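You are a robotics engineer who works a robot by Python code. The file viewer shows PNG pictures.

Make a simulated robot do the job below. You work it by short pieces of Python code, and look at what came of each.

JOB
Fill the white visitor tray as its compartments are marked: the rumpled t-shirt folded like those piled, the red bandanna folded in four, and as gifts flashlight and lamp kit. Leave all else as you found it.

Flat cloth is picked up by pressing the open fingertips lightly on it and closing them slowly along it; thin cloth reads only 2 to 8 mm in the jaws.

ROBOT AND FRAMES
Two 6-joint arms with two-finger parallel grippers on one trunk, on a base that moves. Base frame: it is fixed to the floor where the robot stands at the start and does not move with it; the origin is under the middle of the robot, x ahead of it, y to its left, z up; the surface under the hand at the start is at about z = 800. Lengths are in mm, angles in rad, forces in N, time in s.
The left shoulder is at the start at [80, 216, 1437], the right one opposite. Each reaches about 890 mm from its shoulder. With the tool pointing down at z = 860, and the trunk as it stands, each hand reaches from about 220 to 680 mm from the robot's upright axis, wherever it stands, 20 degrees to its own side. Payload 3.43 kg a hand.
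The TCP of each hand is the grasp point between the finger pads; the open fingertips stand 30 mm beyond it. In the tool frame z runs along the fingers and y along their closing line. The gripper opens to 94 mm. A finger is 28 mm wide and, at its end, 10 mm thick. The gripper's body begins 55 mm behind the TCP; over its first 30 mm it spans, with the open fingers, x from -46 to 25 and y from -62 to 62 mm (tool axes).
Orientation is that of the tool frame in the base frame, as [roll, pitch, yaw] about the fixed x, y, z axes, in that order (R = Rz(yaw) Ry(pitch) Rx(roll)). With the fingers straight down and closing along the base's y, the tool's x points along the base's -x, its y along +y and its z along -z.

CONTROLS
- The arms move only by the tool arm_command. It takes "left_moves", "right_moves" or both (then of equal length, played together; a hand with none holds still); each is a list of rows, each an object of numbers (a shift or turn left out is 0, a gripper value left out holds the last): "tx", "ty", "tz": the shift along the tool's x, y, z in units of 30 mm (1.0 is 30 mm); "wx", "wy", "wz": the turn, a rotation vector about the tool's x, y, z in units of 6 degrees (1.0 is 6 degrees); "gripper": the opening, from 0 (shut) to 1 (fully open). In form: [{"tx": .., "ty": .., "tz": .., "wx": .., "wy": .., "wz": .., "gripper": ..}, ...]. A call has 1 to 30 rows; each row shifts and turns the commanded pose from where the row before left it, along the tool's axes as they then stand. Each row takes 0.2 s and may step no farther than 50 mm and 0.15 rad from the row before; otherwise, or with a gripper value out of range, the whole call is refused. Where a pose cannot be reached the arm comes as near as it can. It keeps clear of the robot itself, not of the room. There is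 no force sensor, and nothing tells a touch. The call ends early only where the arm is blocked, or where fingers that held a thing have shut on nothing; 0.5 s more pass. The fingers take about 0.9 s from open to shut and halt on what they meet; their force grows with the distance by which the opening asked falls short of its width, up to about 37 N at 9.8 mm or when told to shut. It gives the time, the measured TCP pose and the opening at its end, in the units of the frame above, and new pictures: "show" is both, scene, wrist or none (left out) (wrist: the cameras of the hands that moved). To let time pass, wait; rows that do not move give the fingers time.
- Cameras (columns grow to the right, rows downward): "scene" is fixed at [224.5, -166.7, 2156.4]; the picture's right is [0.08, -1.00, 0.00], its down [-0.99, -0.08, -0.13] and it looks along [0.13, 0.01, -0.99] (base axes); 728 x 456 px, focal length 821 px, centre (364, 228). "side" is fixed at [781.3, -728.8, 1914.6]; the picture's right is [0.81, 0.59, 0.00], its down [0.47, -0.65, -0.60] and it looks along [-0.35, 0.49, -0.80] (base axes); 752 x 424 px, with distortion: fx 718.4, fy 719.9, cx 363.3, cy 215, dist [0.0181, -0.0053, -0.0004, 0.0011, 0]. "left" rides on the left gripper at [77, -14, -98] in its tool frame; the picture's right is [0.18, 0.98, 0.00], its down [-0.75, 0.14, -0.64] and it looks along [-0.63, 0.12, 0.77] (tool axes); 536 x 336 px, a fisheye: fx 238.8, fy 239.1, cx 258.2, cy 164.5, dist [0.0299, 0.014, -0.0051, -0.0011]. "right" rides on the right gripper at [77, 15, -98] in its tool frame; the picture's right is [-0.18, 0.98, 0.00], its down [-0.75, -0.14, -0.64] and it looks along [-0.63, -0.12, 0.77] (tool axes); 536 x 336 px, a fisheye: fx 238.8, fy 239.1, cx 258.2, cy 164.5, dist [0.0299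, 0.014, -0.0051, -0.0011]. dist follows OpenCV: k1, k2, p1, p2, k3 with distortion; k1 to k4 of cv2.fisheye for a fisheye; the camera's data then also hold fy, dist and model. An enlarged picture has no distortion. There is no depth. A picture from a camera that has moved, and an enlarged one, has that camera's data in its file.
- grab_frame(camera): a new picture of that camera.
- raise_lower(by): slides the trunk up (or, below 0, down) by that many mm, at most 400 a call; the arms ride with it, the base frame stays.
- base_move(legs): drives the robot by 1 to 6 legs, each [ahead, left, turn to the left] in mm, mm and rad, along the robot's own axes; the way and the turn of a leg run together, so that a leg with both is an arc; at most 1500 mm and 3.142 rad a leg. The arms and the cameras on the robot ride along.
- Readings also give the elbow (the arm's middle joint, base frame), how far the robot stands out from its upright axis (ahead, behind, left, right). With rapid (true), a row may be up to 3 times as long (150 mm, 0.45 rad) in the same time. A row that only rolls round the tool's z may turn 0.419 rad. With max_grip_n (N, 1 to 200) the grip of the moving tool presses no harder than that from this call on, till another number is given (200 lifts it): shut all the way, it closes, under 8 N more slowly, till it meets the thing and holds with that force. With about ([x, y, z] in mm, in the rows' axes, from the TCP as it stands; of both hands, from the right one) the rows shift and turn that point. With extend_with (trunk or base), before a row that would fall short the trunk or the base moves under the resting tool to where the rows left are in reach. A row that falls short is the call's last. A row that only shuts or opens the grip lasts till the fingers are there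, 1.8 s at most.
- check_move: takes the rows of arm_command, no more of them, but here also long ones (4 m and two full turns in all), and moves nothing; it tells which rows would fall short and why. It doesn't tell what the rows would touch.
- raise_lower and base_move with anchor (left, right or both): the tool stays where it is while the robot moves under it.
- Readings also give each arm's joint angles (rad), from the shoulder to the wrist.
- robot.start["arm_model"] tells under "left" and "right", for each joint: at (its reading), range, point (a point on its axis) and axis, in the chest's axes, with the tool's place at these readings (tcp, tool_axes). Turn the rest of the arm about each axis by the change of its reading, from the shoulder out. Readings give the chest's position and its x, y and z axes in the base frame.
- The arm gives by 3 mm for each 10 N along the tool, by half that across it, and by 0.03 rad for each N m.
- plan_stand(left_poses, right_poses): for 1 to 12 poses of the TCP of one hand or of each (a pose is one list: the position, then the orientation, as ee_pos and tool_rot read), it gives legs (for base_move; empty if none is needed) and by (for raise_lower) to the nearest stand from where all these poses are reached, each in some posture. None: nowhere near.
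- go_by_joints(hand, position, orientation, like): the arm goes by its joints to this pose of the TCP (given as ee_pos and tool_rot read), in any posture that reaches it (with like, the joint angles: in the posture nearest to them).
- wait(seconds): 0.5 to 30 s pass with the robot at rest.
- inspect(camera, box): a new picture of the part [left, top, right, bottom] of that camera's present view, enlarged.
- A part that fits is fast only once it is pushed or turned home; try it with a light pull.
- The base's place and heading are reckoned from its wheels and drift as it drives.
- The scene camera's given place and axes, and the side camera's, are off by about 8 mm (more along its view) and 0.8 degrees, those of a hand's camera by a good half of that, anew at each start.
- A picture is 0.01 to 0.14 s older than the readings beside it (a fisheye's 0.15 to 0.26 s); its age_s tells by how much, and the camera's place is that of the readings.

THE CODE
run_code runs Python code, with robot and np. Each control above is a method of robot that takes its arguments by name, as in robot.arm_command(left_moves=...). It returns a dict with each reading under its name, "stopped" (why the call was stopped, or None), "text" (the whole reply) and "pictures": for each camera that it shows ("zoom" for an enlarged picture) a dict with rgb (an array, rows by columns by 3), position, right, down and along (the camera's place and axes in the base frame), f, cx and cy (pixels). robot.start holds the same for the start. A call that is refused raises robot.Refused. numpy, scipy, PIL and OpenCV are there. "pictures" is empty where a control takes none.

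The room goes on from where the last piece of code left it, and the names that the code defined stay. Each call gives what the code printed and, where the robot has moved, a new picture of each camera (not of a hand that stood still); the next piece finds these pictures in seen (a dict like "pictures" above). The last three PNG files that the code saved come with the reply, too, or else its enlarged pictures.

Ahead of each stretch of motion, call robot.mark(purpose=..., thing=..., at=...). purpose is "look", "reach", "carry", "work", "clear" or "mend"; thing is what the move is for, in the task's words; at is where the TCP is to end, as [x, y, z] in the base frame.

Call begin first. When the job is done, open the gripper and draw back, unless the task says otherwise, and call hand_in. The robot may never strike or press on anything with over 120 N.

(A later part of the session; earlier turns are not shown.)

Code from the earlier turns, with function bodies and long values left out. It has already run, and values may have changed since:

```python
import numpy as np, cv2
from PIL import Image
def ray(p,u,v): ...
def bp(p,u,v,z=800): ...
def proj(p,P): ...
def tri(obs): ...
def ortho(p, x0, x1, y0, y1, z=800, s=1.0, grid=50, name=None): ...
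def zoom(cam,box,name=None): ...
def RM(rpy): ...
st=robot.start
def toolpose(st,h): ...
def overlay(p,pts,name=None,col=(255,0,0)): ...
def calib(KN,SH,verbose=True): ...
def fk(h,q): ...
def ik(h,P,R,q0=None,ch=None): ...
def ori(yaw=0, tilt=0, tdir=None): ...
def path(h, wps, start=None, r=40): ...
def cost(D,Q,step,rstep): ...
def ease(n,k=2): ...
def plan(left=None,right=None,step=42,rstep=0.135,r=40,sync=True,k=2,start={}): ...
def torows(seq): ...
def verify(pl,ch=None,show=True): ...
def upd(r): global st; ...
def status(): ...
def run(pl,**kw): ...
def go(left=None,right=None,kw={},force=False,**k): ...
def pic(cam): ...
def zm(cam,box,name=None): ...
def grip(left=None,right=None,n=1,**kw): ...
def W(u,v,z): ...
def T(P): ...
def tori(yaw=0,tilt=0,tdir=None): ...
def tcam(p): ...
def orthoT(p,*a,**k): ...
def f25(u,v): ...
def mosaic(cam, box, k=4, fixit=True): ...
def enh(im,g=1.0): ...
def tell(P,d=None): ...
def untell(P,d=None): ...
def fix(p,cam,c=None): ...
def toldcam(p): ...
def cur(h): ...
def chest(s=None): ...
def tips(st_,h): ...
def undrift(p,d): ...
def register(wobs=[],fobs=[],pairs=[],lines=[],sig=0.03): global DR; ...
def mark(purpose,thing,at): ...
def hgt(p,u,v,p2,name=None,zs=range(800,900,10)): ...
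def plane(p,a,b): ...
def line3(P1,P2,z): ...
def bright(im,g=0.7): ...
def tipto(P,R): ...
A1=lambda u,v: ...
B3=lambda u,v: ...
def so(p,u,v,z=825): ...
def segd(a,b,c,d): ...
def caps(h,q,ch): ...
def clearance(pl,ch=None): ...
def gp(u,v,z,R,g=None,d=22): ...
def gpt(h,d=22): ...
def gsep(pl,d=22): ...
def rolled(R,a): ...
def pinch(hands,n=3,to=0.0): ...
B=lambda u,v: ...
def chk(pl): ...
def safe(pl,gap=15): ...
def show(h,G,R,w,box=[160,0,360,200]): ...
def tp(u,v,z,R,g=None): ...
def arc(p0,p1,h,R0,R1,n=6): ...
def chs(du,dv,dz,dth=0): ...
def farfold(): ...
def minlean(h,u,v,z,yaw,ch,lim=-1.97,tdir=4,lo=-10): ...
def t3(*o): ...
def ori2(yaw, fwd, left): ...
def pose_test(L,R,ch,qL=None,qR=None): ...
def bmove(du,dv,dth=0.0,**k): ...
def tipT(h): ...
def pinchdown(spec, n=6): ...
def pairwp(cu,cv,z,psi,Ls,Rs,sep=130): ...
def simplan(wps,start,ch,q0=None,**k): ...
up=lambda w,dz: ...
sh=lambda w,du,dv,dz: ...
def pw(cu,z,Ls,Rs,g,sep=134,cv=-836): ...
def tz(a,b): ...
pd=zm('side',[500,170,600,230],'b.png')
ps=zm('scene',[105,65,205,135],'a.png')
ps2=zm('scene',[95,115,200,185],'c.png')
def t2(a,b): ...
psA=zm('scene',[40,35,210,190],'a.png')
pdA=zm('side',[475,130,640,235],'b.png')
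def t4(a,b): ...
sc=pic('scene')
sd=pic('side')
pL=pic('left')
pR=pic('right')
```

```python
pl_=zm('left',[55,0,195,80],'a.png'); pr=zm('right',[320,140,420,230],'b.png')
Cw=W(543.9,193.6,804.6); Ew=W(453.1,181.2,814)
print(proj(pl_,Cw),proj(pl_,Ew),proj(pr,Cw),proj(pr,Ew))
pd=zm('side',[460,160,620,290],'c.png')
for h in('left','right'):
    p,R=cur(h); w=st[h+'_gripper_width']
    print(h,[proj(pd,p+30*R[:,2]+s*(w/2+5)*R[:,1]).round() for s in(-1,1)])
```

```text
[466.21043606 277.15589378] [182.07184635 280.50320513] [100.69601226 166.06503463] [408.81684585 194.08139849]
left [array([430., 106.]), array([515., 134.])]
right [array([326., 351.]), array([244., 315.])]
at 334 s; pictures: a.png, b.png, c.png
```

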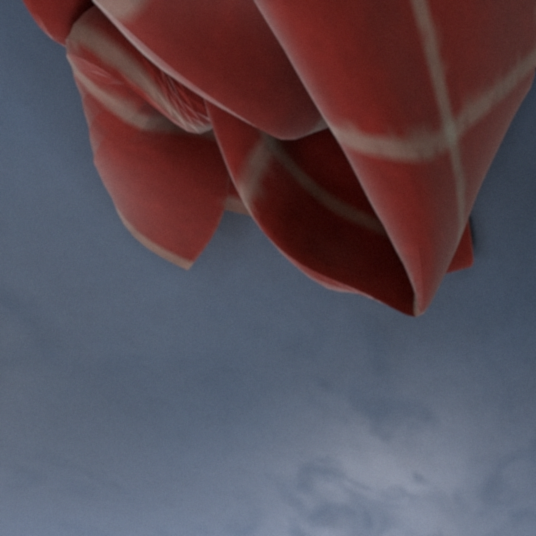

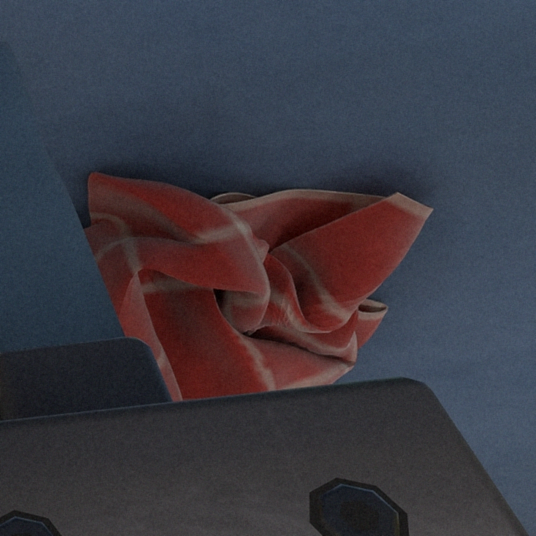

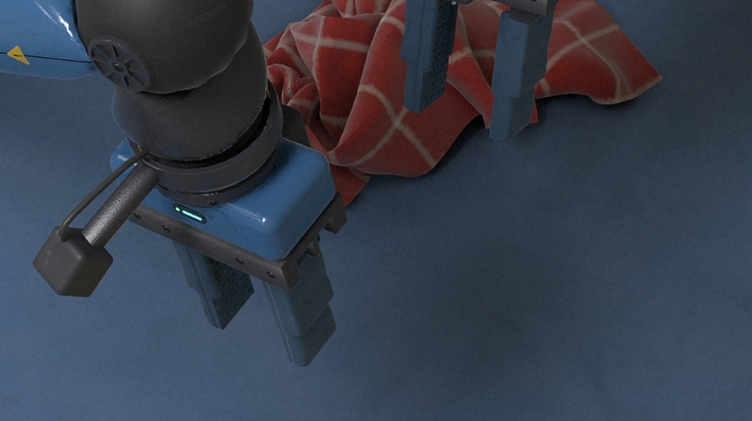

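```python
fo=[]
for h,pts in(('left',[(428,102),(511,128)]),('right',[(316,350),(235,312)])):
    t,R=toolpose(st,h); w=st[h+'_gripper_width']
    for s,px in zip((-1,1),pts): fo.append((t+30*R[:,2]+s*(w/2+5)*R[:,1],pd,*px))
register(wobs=[(Cw,pl_,471,266),(Ew,pl_,189,268),(Cw,pr,91,173),(Ew,pr,399,193)],fobs=fo,sig=0.01)
print(T(chest()[0]),tipT('left'),tipT('right'), np.degrees(np.arctan2(chest()[1][1,0],chest()[1][0,0]))+7.15)
LA=tori(-35,13,245); RB=ori2(90,-7,24)
pl=plan([tp(615,370,905,tori(-55,10,270),0.4),tp(620,404,850,LA,0.4)],[tp(600,270,915,ori2(90,4,22),0.32),tp(590,318,856,RB,0.3)],r=40)
print(safe(pl)); clearance(pl); verify(pl)
pl3=plan([tp(620,404,805,LA,0.4)],[tp(590,318,809,RB,0.3)],start={h:pl[h][-1][:2] for h in pl})
full={h:pl[h]+pl3[h][1:] for h in pl}; print(safe(full))
```

```text
drift [-20.0731   7.8874   0.0443] [ 0.8  2.5 -0.5  3.6  0.6 -1.2 -0.7  1.7 -2.7  2.4 -1.6  3.7  0.4  0.4  0.2  1.4  0.4]
[  13.09587183  154.46570365 1362.5       ] [598.9 181.8 944.9] [603.6   1.8 945.2] 0.953963698768626
True
arm gap [139, 136, 129, 119, 109, 97, 85, 71, 64, 58, 54, 52] lowest body z 914
left rows 11 maxerr 0.0 bad [] qmin [-0.31  0.39  0.    1.04  0.14 -1.9  -1.2 ] qmax [ 0.13  0.62  0.    1.7   0.19 -1.75 -0.73] dq 0.11 elbow end [ 374.  362. 1088.]
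right rows 11 maxerr 0.0 bad [] qmin [-0.48  0.32  0.    0.74  0.16 -1.8  -1.48] qmax [-0.03  0.77  0.    1.81  0.43 -1.42 -1.07] dq 0.18 elbow end [ 347.   30. 1127.]
True
at 334 s; pictures: scene, side
```

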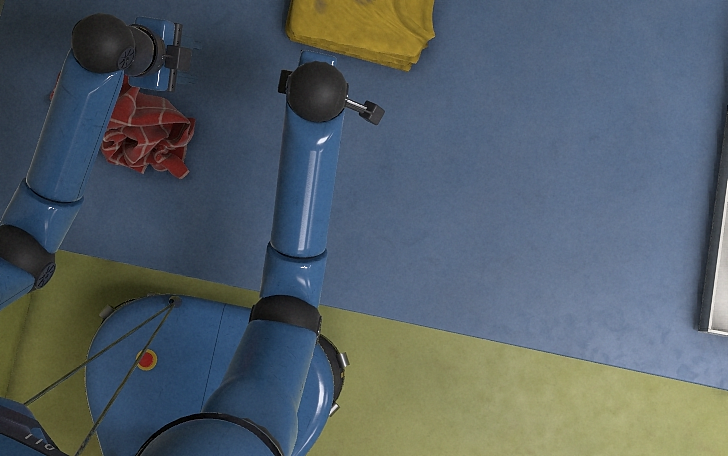

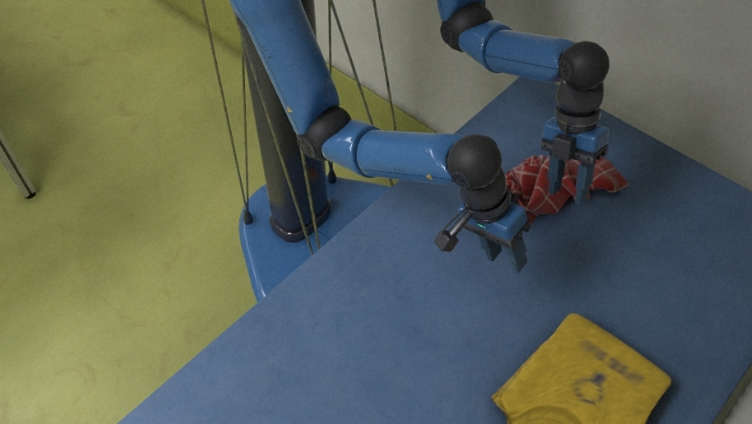

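```python
LA=tori(-38,8,240); RB=ori2(90,-7,19)
pl=plan([tp(615,370,905,tori(-55,8,270),0.4),tp(620,404,848,LA,0.4)],[tp(600,275,912,ori2(90,4,18),0.32),tp(591,319,856,RB,0.3)],r=40)
ok=safe(pl); print(ok); clearance(pl)
if ok: run(pl)
pl_=zm('left',[170,20,370,200],'a.png'); pr=zm('right',[170,40,350,220],'b.png')
Aw=W(632.1,412.2,803.2); Bw=W(595.1,323.6,809.6)
print(proj(pl_,Aw),proj(pr,Bw),proj(pl_,Bw),proj(pr,Aw))
for n_,p_ in(('a',pl_),('b',pr)): Image.fromarray(bright(p_['rgb'])).save(n_+'.png')
Image.fromarray(np.hstack([bright(orthoT(pl_,550,670,350,470,z=804,s=4.5,grid=10)),bright(orthoT(pr,530,650,260,380,z=811,s=4.5,grid=10))])).save('c.png')
```

```text
True
arm gap [139, 135, 127, 115, 103, 90, 75, 60, 48, 41, 36, 33] lowest body z 917
left at [667.6726012  326.16424859 878.4       ] err [-0.3 -0.9  0.7] rot err 0.002 w 39.6
right at [628.14694348 231.62191743 884.3       ] err [-0.2 -1.3  0.1] rot err 0.002 w 29.0
[292.57352548 285.95588013] [216.40953144 193.08935931] [ 23.93621905 297.95798716] [173.38852828 365.89523706]
at 336 s; pictures: scene, right, left, side, a.png, b.png, c.png
```

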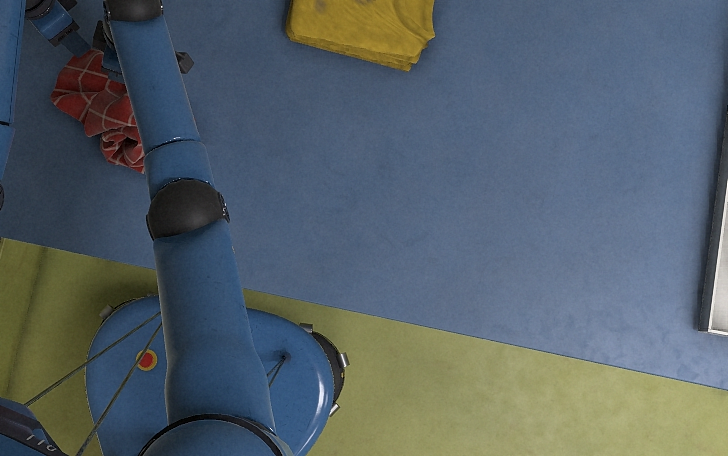

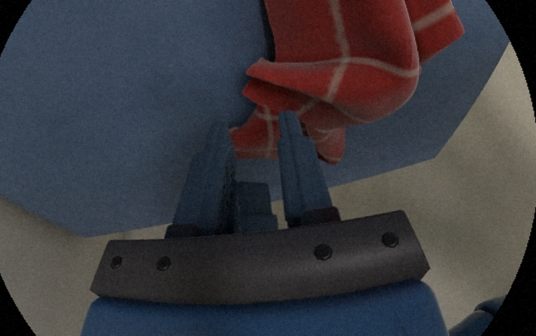

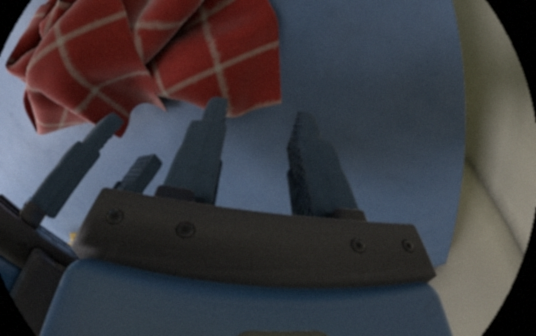

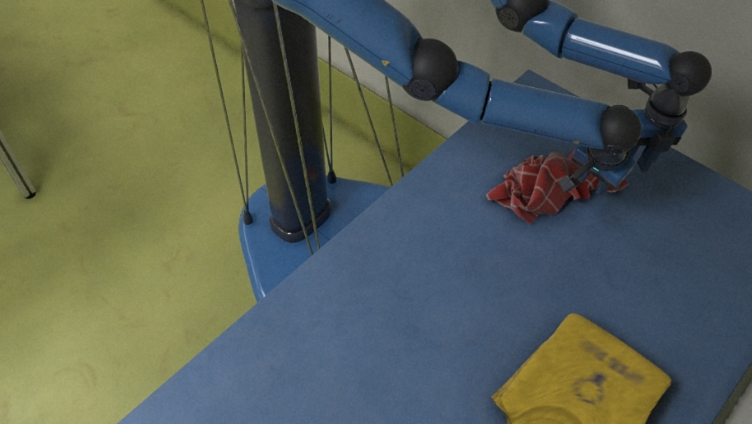

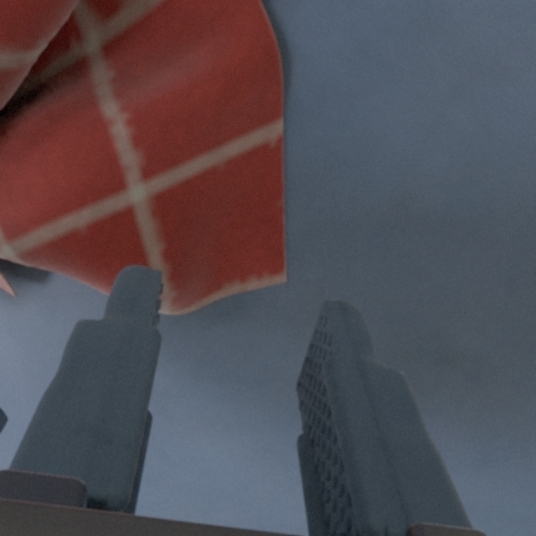

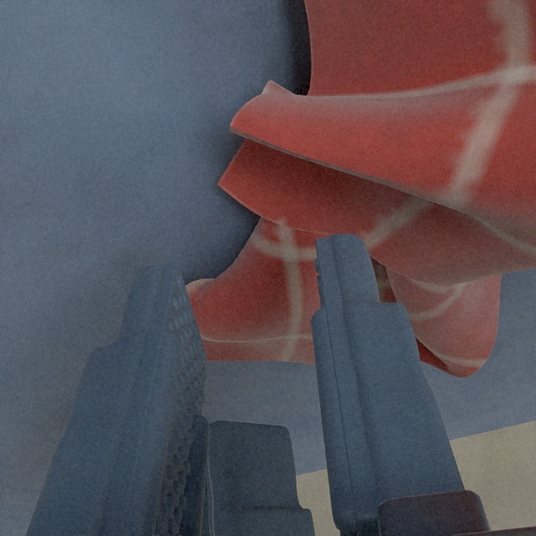

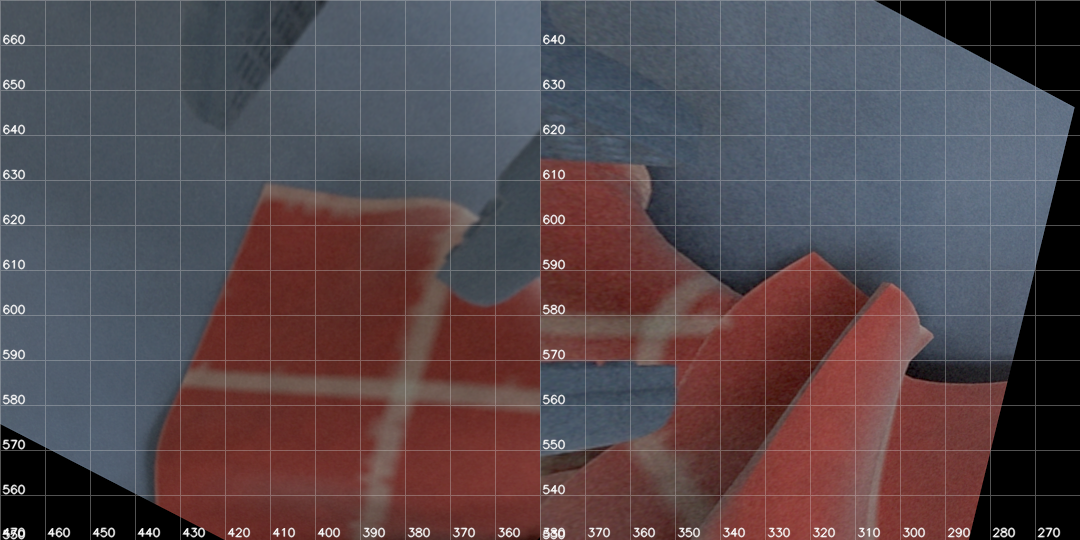

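```python
LA=tori(-38,6,235); RB=ori2(90,-7,19)
pl=plan([tp(614,399,802.6,LA,0.4)],[tp(588,317,808,RB,0.3)],step=18)
ok=safe(pl); print(ok)
if ok:
    run(pl); pinch(['left','right'],n=3)
pl_=zm('left',[190,40,340,170],'a.png'); pr=zm('right',[180,50,330,180],'b.png')
Image.fromarray(np.hstack([bright(pl_['rgb']),bright(pr['rgb'])])).save('a.png')
```

```text
left rows 5 maxerr 0.0 bad [] qmin [ 0.08  0.56  0.    1.    0.08 -1.77 -0.76] qmax [ 0.1   0.58  0.    1.1   0.11 -1.63 -0.75] dq 0.05 elbow end [ 358.  348. 1076.]
right rows 5 maxerr 2.9 bad [5] qmin [-0.51  0.83  0.    0.22  0.35 -1.42 -1.2 ] qmax [-0.51  0.97  0.    0.65  0.38 -1.13 -1.09] dq 0.19 elbow end [ 380.   52. 1185.]
CHECK: right hand would fall short: row 5 (row 5: the arm is stretched; short by 4.0 mm and 0.0 rad; the last pose is in reach with the trunk moved by -150.0 mm; with extend_with the robot looks for a place from which the rows are in reach)
False
at 336 s; pictures: scene, side, b.png, a.png
```

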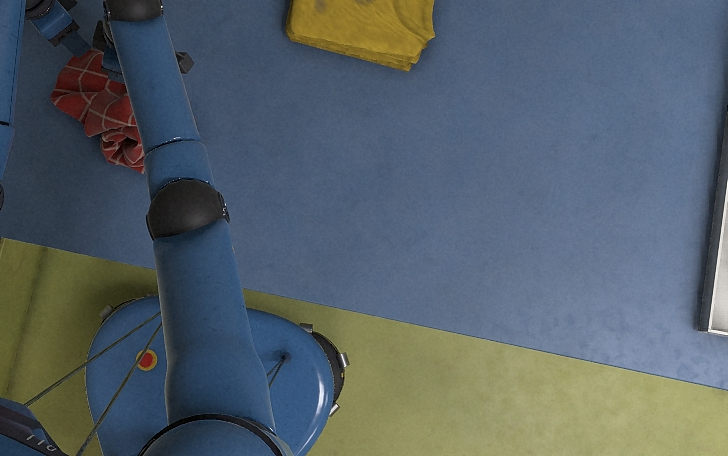

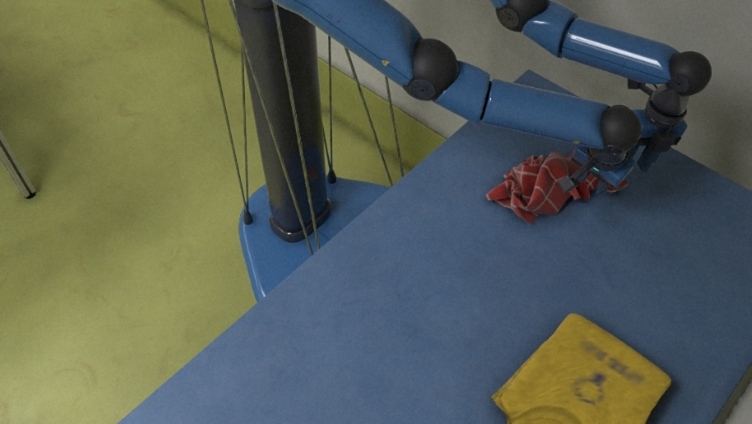

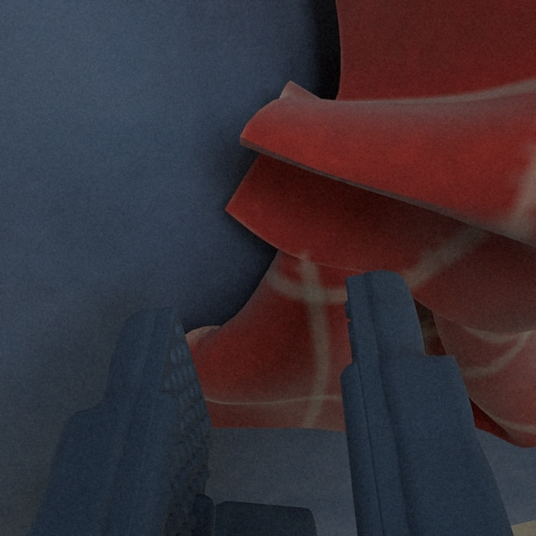

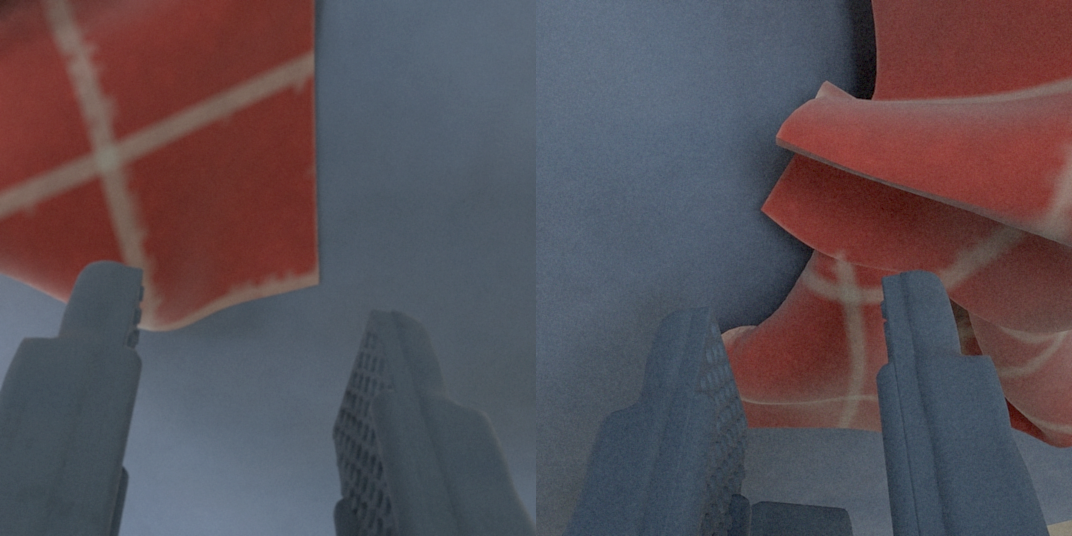

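```python
LA=tori(-38,6,235); RB=ori2(90,-4,23)
pl=plan([tp(614,399,802.6,LA,0.4)],[tp(588,318,808.5,RB,0.3)],step=18)
ok=safe(pl); print(ok)
if ok:
    run(pl); pinch(['left','right'],n=3)
pl_=zm('left',[190,40,340,170],'a.png'); pr=zm('right',[180,50,330,180],'b.png')
Image.fromarray(np.hstack([bright(pl_['rgb']),bright(pr['rgb'])])).save('a.png')
```

```text
True
left at [660.55794195 321.47472583 832.9       ] err [-0.4 -0.3  0.5] rot err 0.003 w 37.6
right at [623.30736697 230.83547018 836.5       ] err [-0.2  0.3  0.4] rot err 0.004 w 29.0
pinch None 349.5 2.0 1.7 [615.6 401.3 832.7] [590.  306.5 836.5]
at 350 s; pictures: scene, right, left, side, b.png, a.png
```

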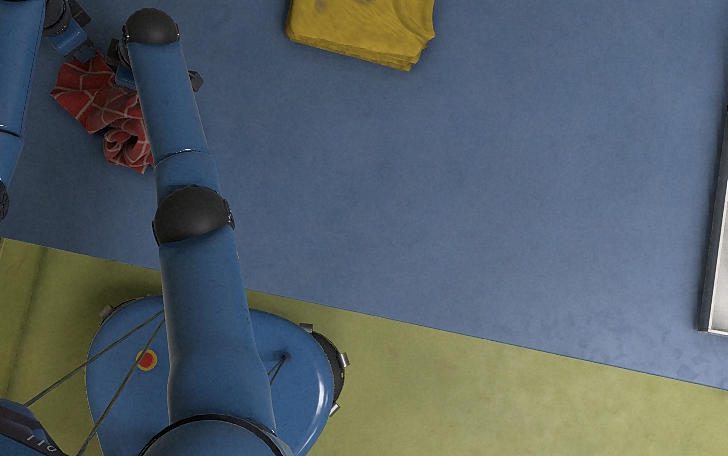

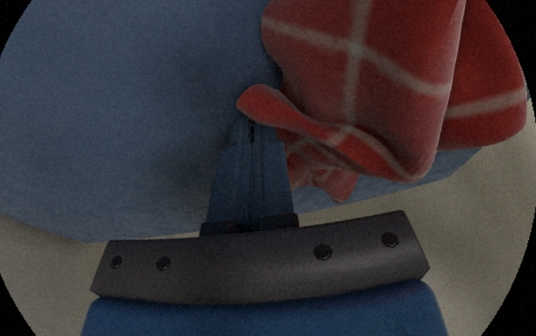

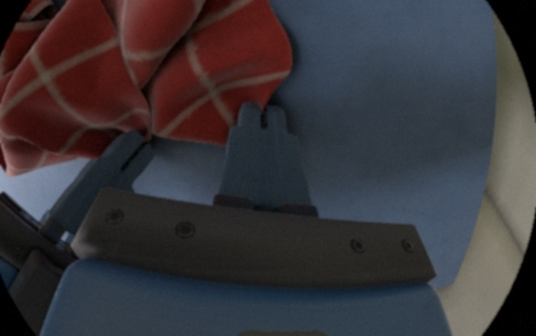

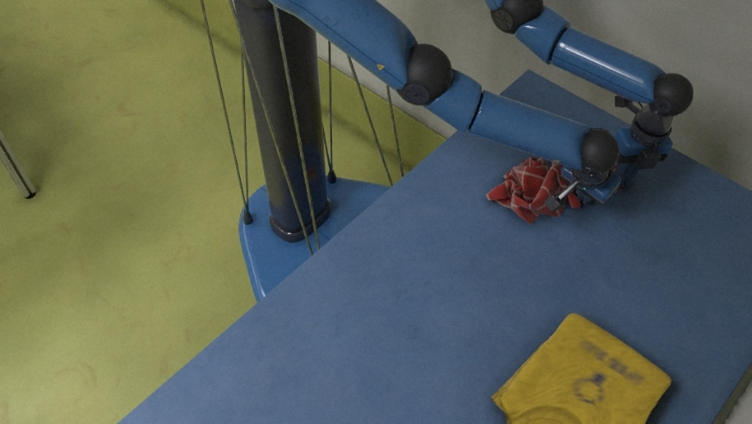

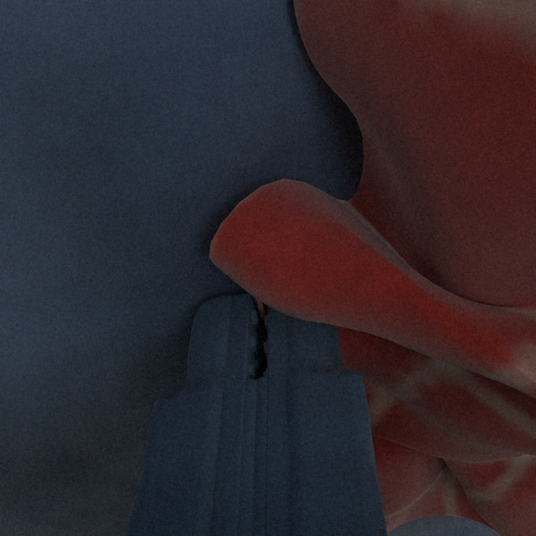

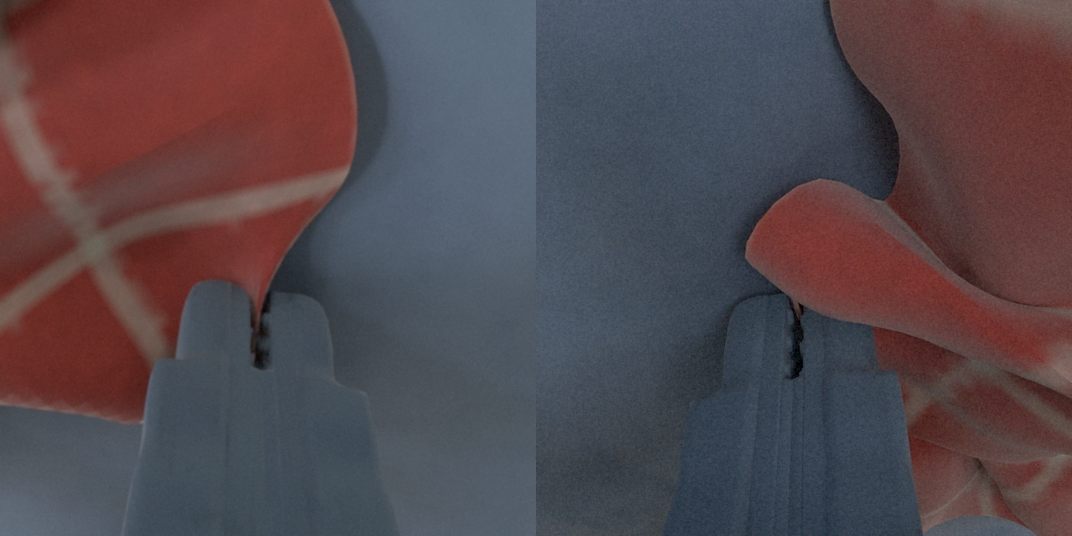

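```python
mark('work','red bandanna',W(540,160,1250))
pl=plan([tp(606,405,860,tori(-20,8,270),0),tp(585,410,945,ori2(40,18,-14),0)],[tp(590,300,862,ori2(90,0,22),0),tp(585,200,945,ori2(90,18,20),0)],step=30,r=40)
ok=safe(pl); print(ok); gsep(pl,30)
if ok: run(pl)
Image.fromarray(bright(np.hstack([pic('left')['rgb'],pic('right')['rgb']]))).resize((1608,504)).save('a.png')
pd=zm('side',[440,60,700,260],'b.png'); Image.fromarray(bright(pd['rgb'])).save('b.png')
ps=zm('scene',[0,0,240,200],'c.png'); Image.fromarray(bright(ps['rgb'])).save('c.png')
```

```text
True
sep [84, 87, 92, 102, 115, 124, 134, 146, 159, 171, 184, 197, 205, 209]
left at [623.72307302 341.82595261 972.7       ] err [ 0.3 -0.2 -0.1] rot err 0.008 w 2.0
right at [595.33254274 116.86253827 972.1       ] err [-0.1 -0.1  0.1] rot err 0.004 w 1.7
at 353 s; pictures: scene, right, left, side, a.png, b.png, c.png
```

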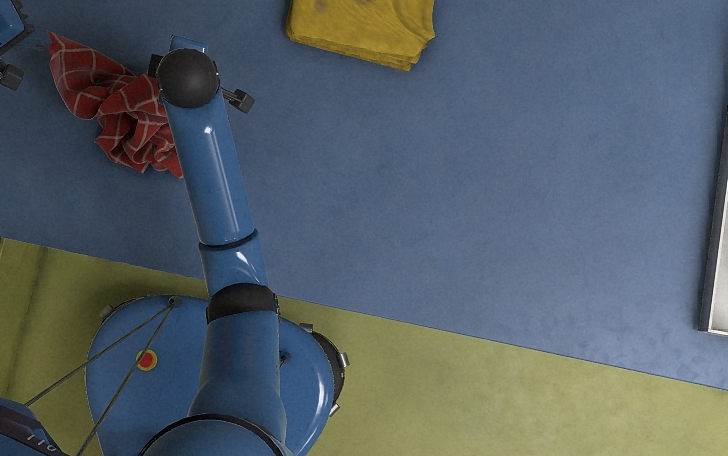

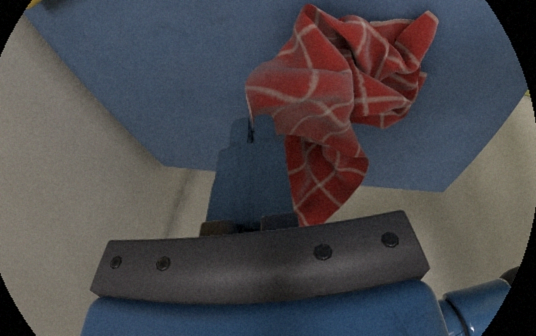

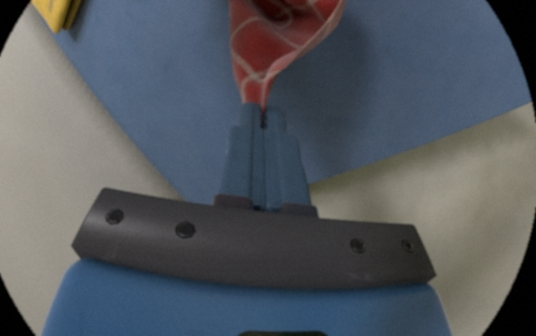

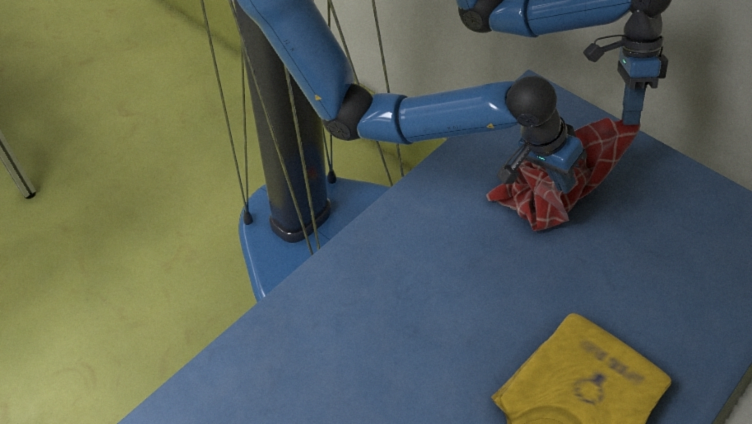

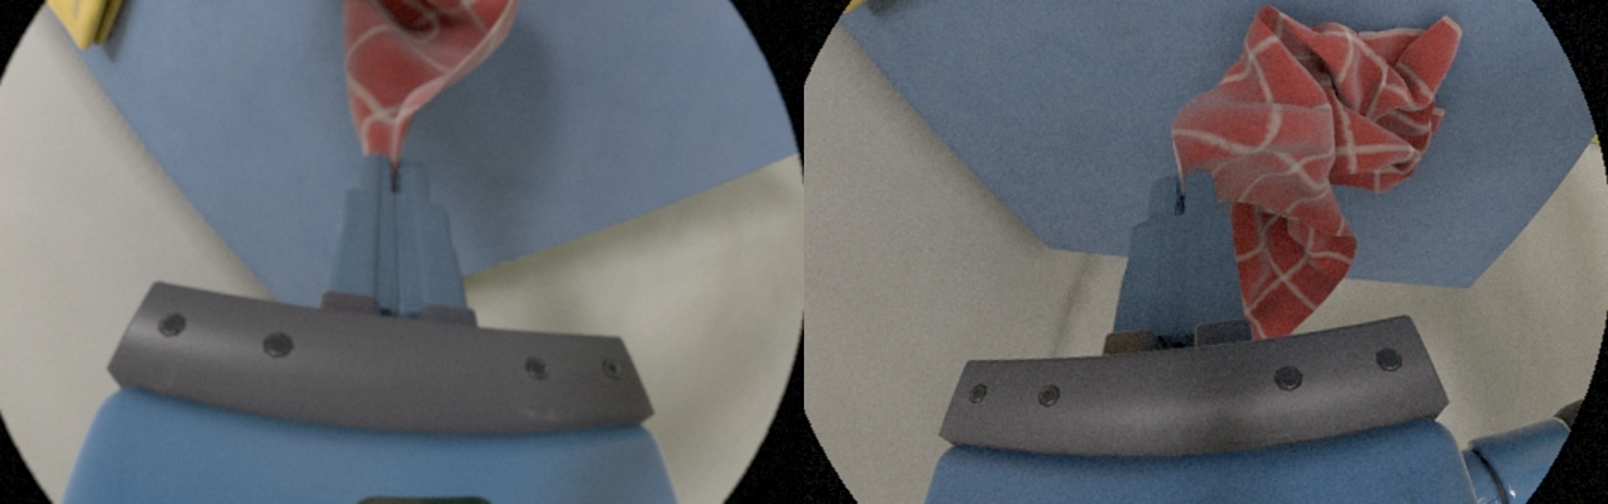

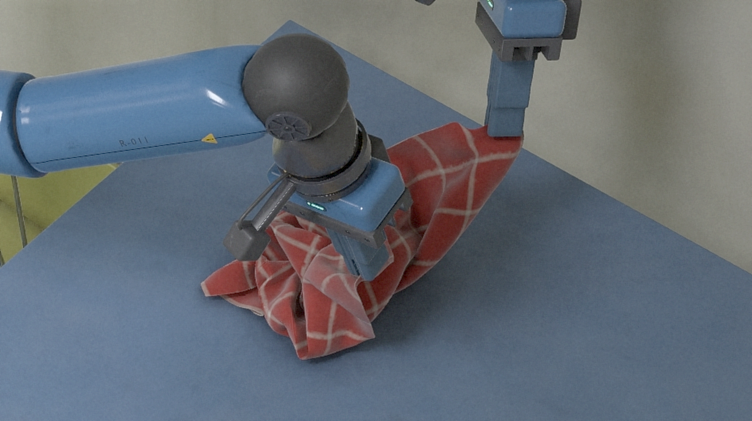

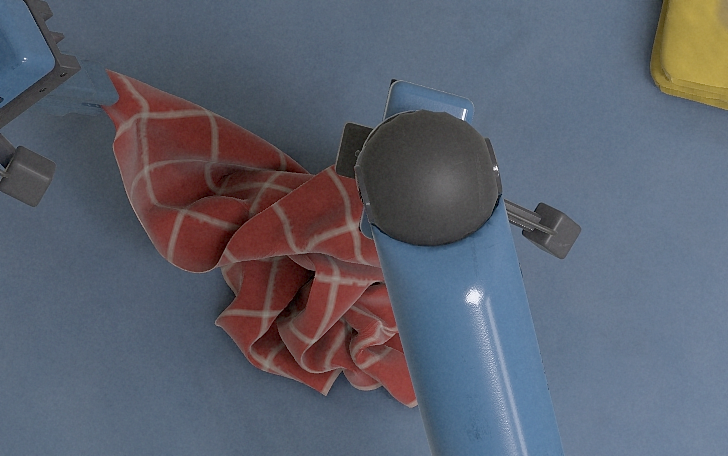

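```python
r_=robot.raise_lower(by=140); upd(r_)
ch=chest()
def feas(h,u,v,z,yaw,left,ch=None,fr=range(-20,80,4)):
    out=[]
    for f in fr:
        R=ori2(yaw,f,left); q,e=ik(h,tp(u,v,z,R)[0],R,None,ch)
        if e<1.5: out.append(f)
    return (min(out),max(out)) if out else None
for u,z in((540,1160),(540,1230),(600,1230),(600,1270),(660,1270)):
    print(u,z,feas('left',u,350,z,90,-25),feas('right',u,50,z,90,25))
```

```text
540 1160 (24, 76) (20, 76)
540 1230 (36, 76) (32, 76)
600 1230 (28, 76) (28, 76)
600 1270 (36, 76) (32, 76)
660 1270 (28, 76) (24, 76)
at 355 s; pictures: scene, right, left, side
```

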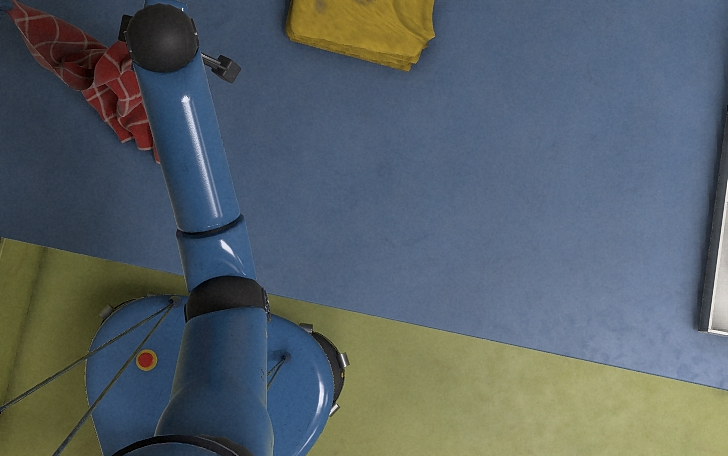

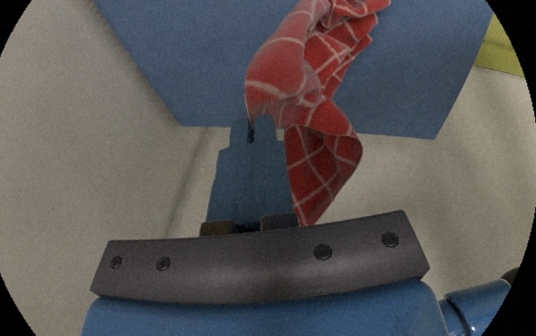

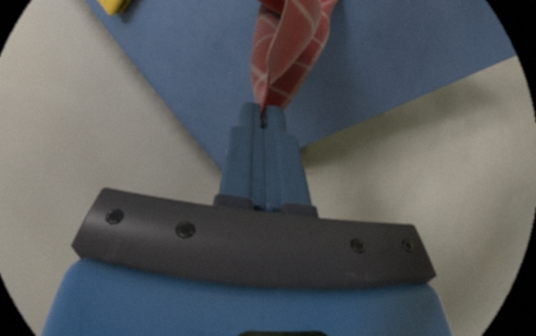

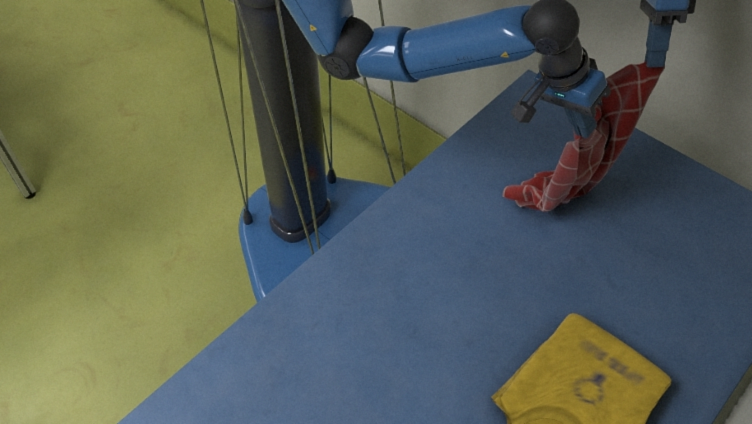

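```python
pl=plan([tp(575,375,1160,ori2(68,28,-22),0),tp(565,332,1232,ori2(88,38,-28),0)],[tp(575,120,1160,ori2(90,28,24),0),tp(565,47,1232,ori2(90,38,28),0)],step=32,r=40)
ok=safe(pl); print(ok); gsep(pl,30)
if ok: run(pl)
Image.fromarray(bright(np.hstack([pic('left')['rgb'],pic('right')['rgb']]))).resize((1608,504)).save('a.png')
pd=zm('side',[430,0,730,260],'b.png'); Image.fromarray(bright(pd['rgb'])).save('b.png')
ps=zm('scene',[0,0,330,200],'c.png'); Image.fromarray(bright(ps['rgb'])).save('c.png')
```

```text
True
sep [209, 213, 219, 230, 240, 250, 259, 268, 276, 282, 284]
left at [ 586.11263165  272.42346922 1254.5       ] err [-0.4 -0.3  0.7] rot err 0.004 w 2.0
right at [ 547.64133168  -33.1726189  1254.6       ] err [-0.5 -0.1  0.8] rot err 0.006 w 1.7
at 360 s; pictures: scene, right, left, side, a.png, b.png, c.png
```

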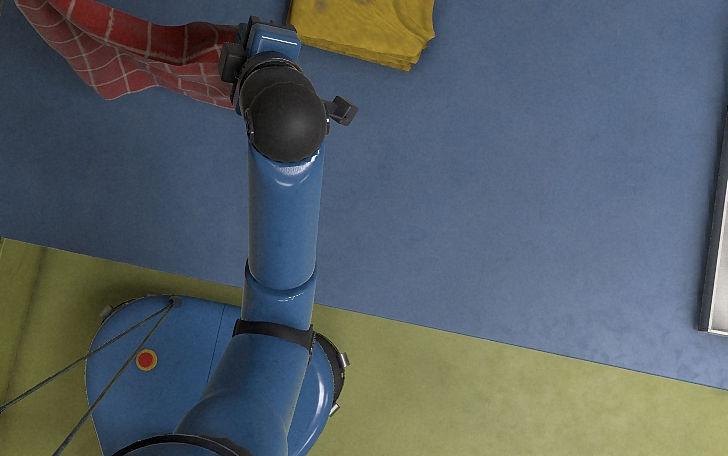

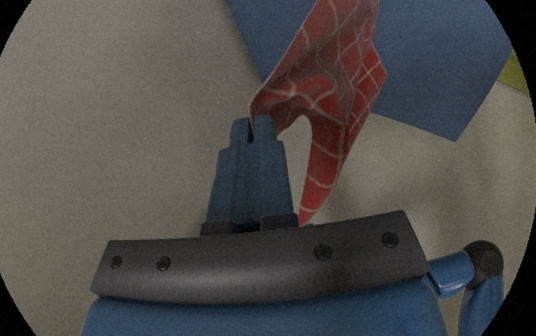

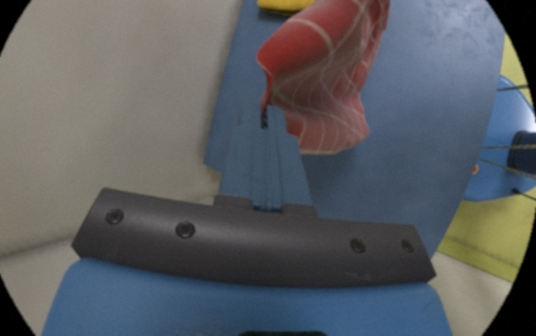

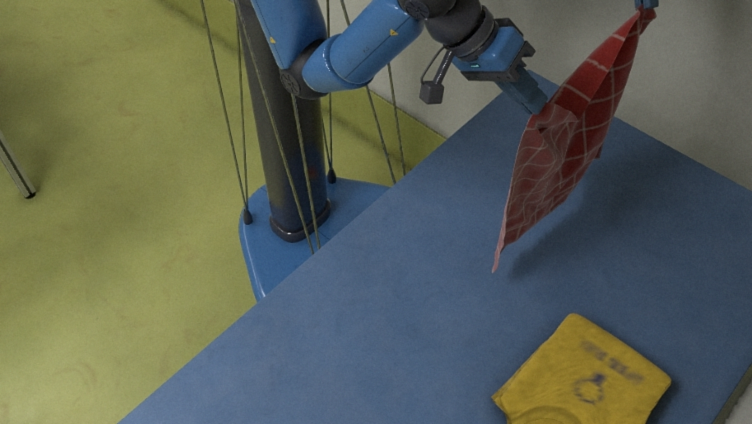

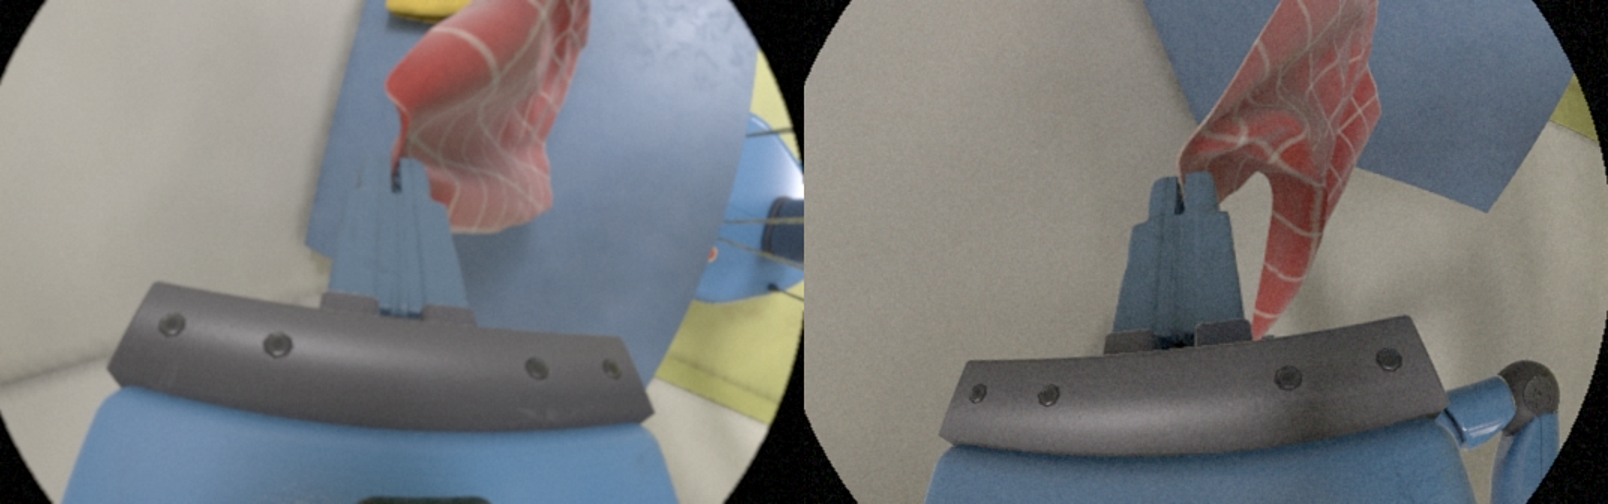

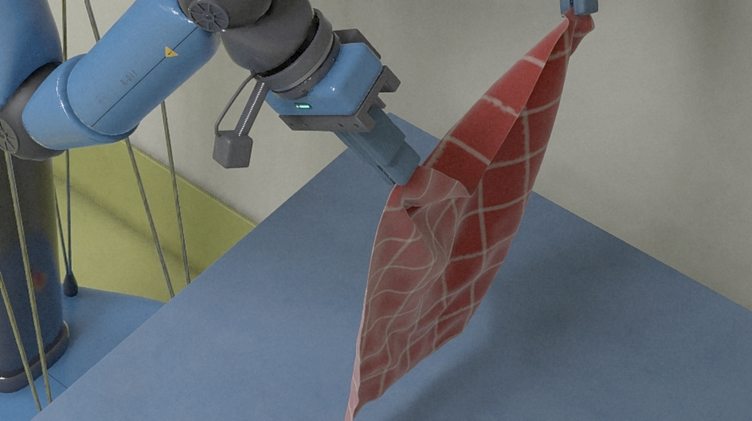

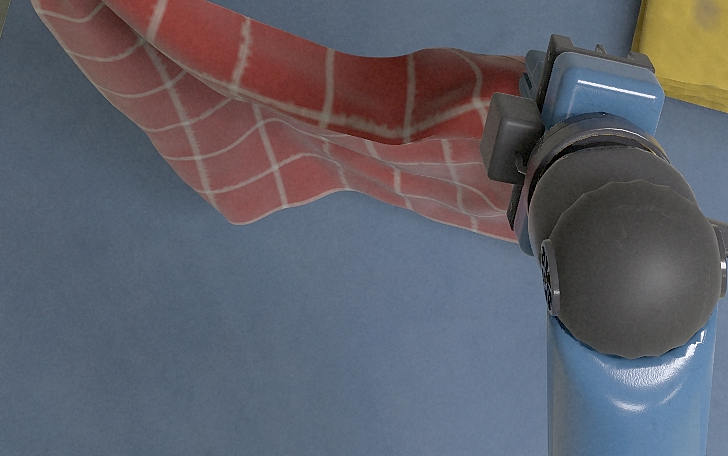

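```python
print('LB',t3((ps,238,224),(pd,462,333)))
for a,b in[((152,38),(535,63)),((246,18),(492,103)),((331,50),(455,140))]: pass
print('top1',t3((ps,246,18),(pd,512,113)),t3((ps,331,50),(pd,488,163)),t3((ps,246,18),(pd,488,163)))
sd=pic('side')
for z in(840,860,880): print(z,T(bp(sd,493,271,z)).round())
# stripe period from the flat corner measured earlier
print(np.linalg.norm(np.array([632.1,412.2,803.2])-[589.7,431.1,802.2]),np.linalg.norm(np.array([545.4,438.3,804.2])-[589.7,431.1,802.2]))
pr=zm('right',[220,0,420,240],'a.png'); Image.fromarray(bright(pr['rgb'])).resize((900,900)).save('a.png')
pd2=zm('side',[510,0,680,170],'b.png'); Image.fromarray(bright(pd2['rgb'])).resize((1504,848)).save('b.png')
```

```text
LB (array([560.1, 374.3, 708.6]), array([6.3, 6.3]))
top1 (array([ 572.5,  228.8, 1186.3]), array([2.7, 2.7])) (array([ 577.5,  191.7, 1151.2]), array([0.6, 0.6])) (array([ 578.3,  236.2, 1130.3]), array([20., 20.]))
840 [565.  38. 840.]
860 [570.  25. 860.]
880 [576.  13. 880.]
46.43242401598262 44.92582776087722
at 361 s; pictures: a.png, b.png
```

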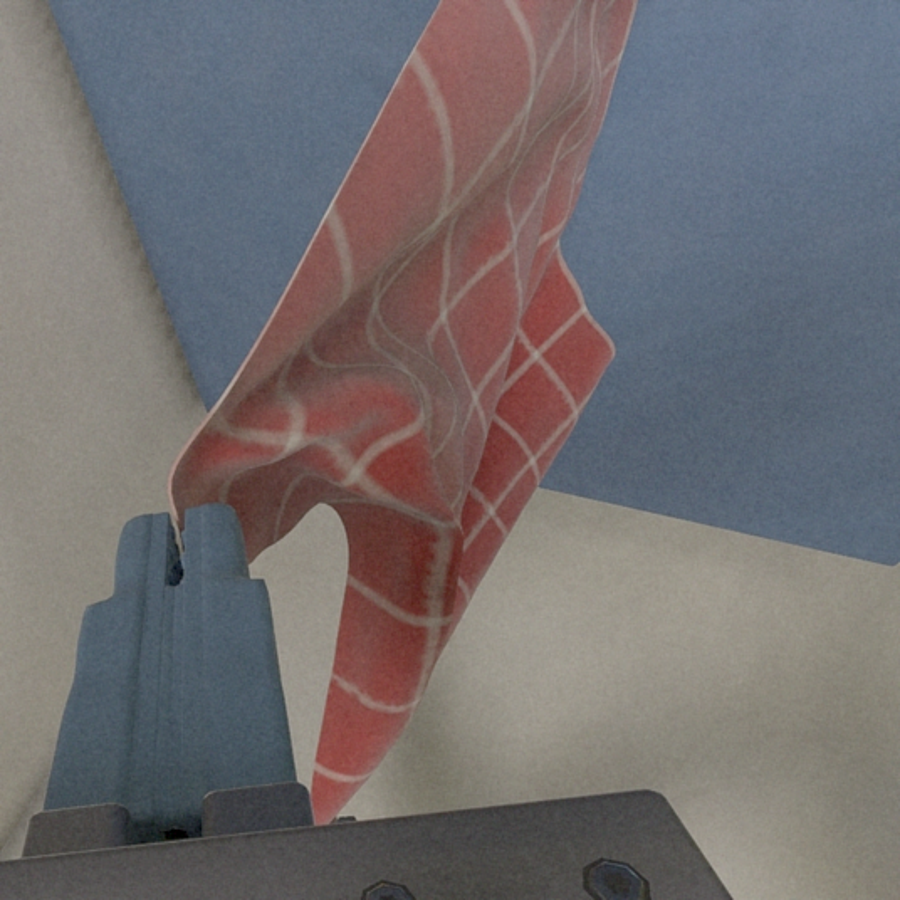

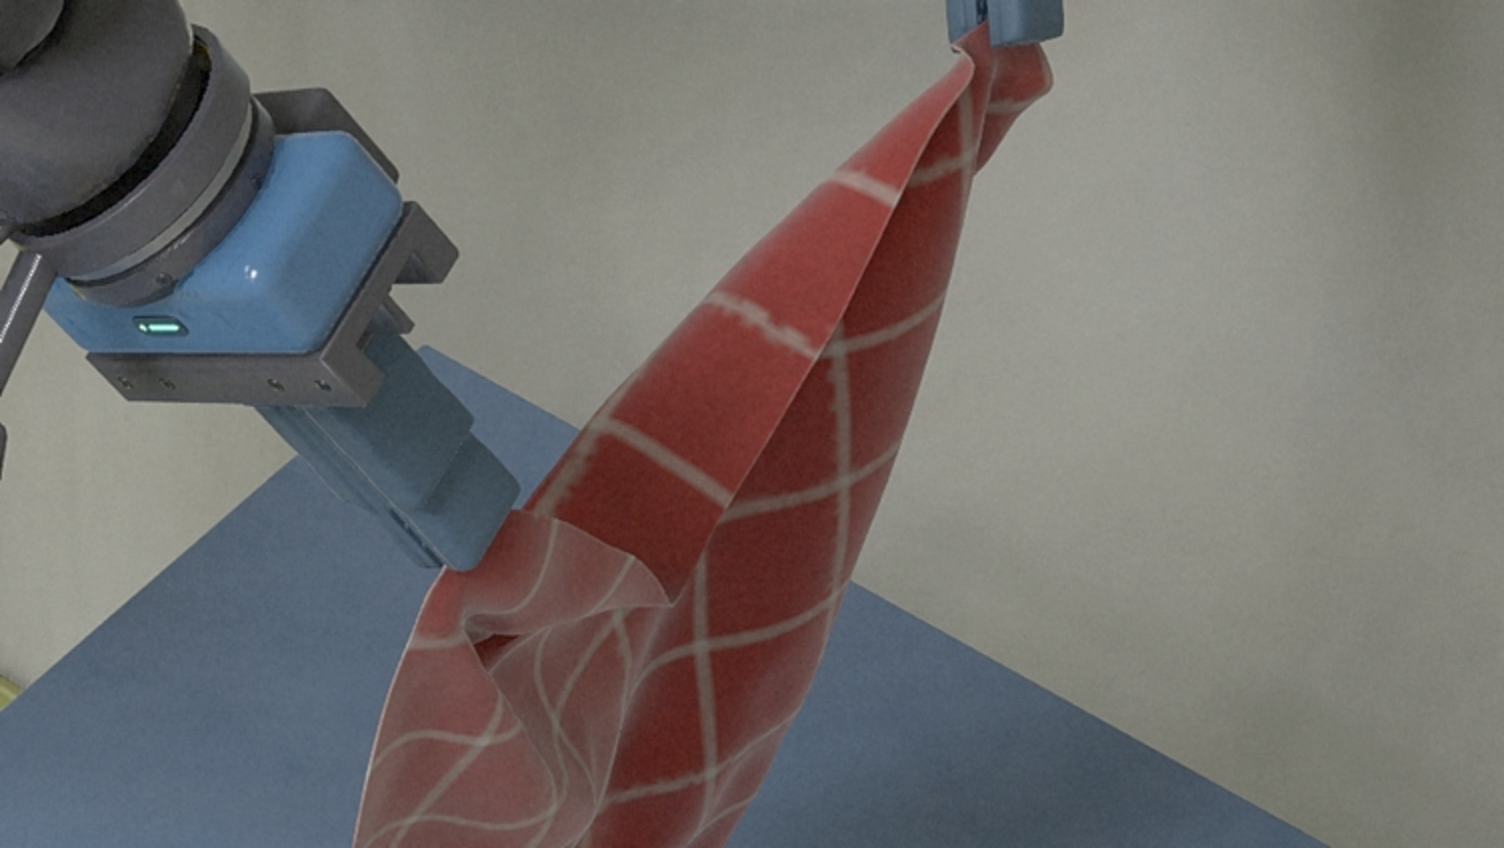

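```python
def feas2(h,u,v,z,yaw,left,ch,fr=range(-24,60,4)):
    out=[]
    for f in fr:
        R=ori2(yaw,f,left); q,e=ik(h,tp(u,v,z,R)[0],R,[0,0.1,0,1.8,0,-1.6,(1.5 if yaw>0 else -1.5)*(1 if h=='left' else -1)],ch)
        if e<1.5 and q[1]>-0.40 and q[3]>0.3: out.append(f)
    return (min(out),max(out)) if out else None
print(st['left_joint angles'],st['right_joint angles'])
for du,dz in((0,-65),(-40,-65),(-40,-100)):
    ch=chs(du,0,dz); print(du,dz)
    for u,z in((660,1165),(480,1020),(370,960),(340,950),(320,940),(450,930),(570,815),(600,815)):
        print('  ',u,z,feas2('left',u,154+168,z,90,-28,ch),feas2('right',u,154-168,z,90,28,ch))
```

```text
[0.138, 0.276, 0.0, 2.258, 0.517, -1.883, 1.709] [-0.035, 0.253, 0.0, 2.295, 0.382, -1.845, -1.283]
0 -65
   660 1165 (20, 56) (20, 56)
   480 1020 (12, 52) (12, 52)
   370 960 (4, 20) (4, 20)
   340 950 (0, 12) (0, 12)
   320 940 (0, 8) (0, 4)
   450 930 (-4, 40) (-4, 40)
   570 815 (-12, 56) (-16, 56)
   600 815 (-4, 56) (-8, 56)
-40 -65
   660 1165 (-16, 56) (-20, 56)
   480 1020 (8, 56) (8, 56)
   370 960 (4, 32) (4, 28)
   340 950 (0, 24) (0, 20)
   320 940 (0, 16) (0, 16)
   450 930 (-8, 56) (-8, 52)
   570 815 (-4, 56) (-4, 56)
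   600 815 (4, 56) (4, 56)
-40 -100
   660 1165 (16, 56) (20, 56)
   480 1020 (16, 56) (16, 56)
   370 960 (8, 32) (8, 32)
   340 950 (8, 24) (8, 24)
   320 940 (8, 20) (8, 16)
   450 930 (0, 56) (0, 52)
   570 815 (-8, 56) (-12, 56)
   600 815 (0, 56) (-4, 56)
at 361 s; pictures: none, as the robot has not moved
```

```python
pl=plan([tp(655,154+163.5,1232,ori2(90,32,-32),0)],[tp(655,154-163.5,1232,ori2(90,32,32),0)],step=20)
ok=safe(pl); print(ok); gsep(pl,30)
if ok: run(pl)
Image.fromarray(bright(np.hstack([pic('left')['rgb'],pic('right')['rgb']]))).resize((1608,504)).save('a.png')
pd=zm('side',[450,0,752,330],'b.png'); Image.fromarray(bright(pd['rgb'])).resize((1504,848)).save('b.png')
ps=zm('scene',[0,0,330,200],'c.png'); Image.fromarray(bright(ps['rgb'])).save('c.png')
```

```text
True
sep [284, 287, 291, 298, 305, 312, 319, 324, 326]
left at [ 676.98113757  249.376677   1253.9       ] err [-0.3  0.2 -0.6] rot err 0.003 w 2.0
right at [ 632.65427779 -102.50550428 1255.2       ] err [-0.4  0.6  0.7] rot err 0.006 w 1.7
at 365 s; pictures: scene, right, left, side, a.png, b.png, c.png
```

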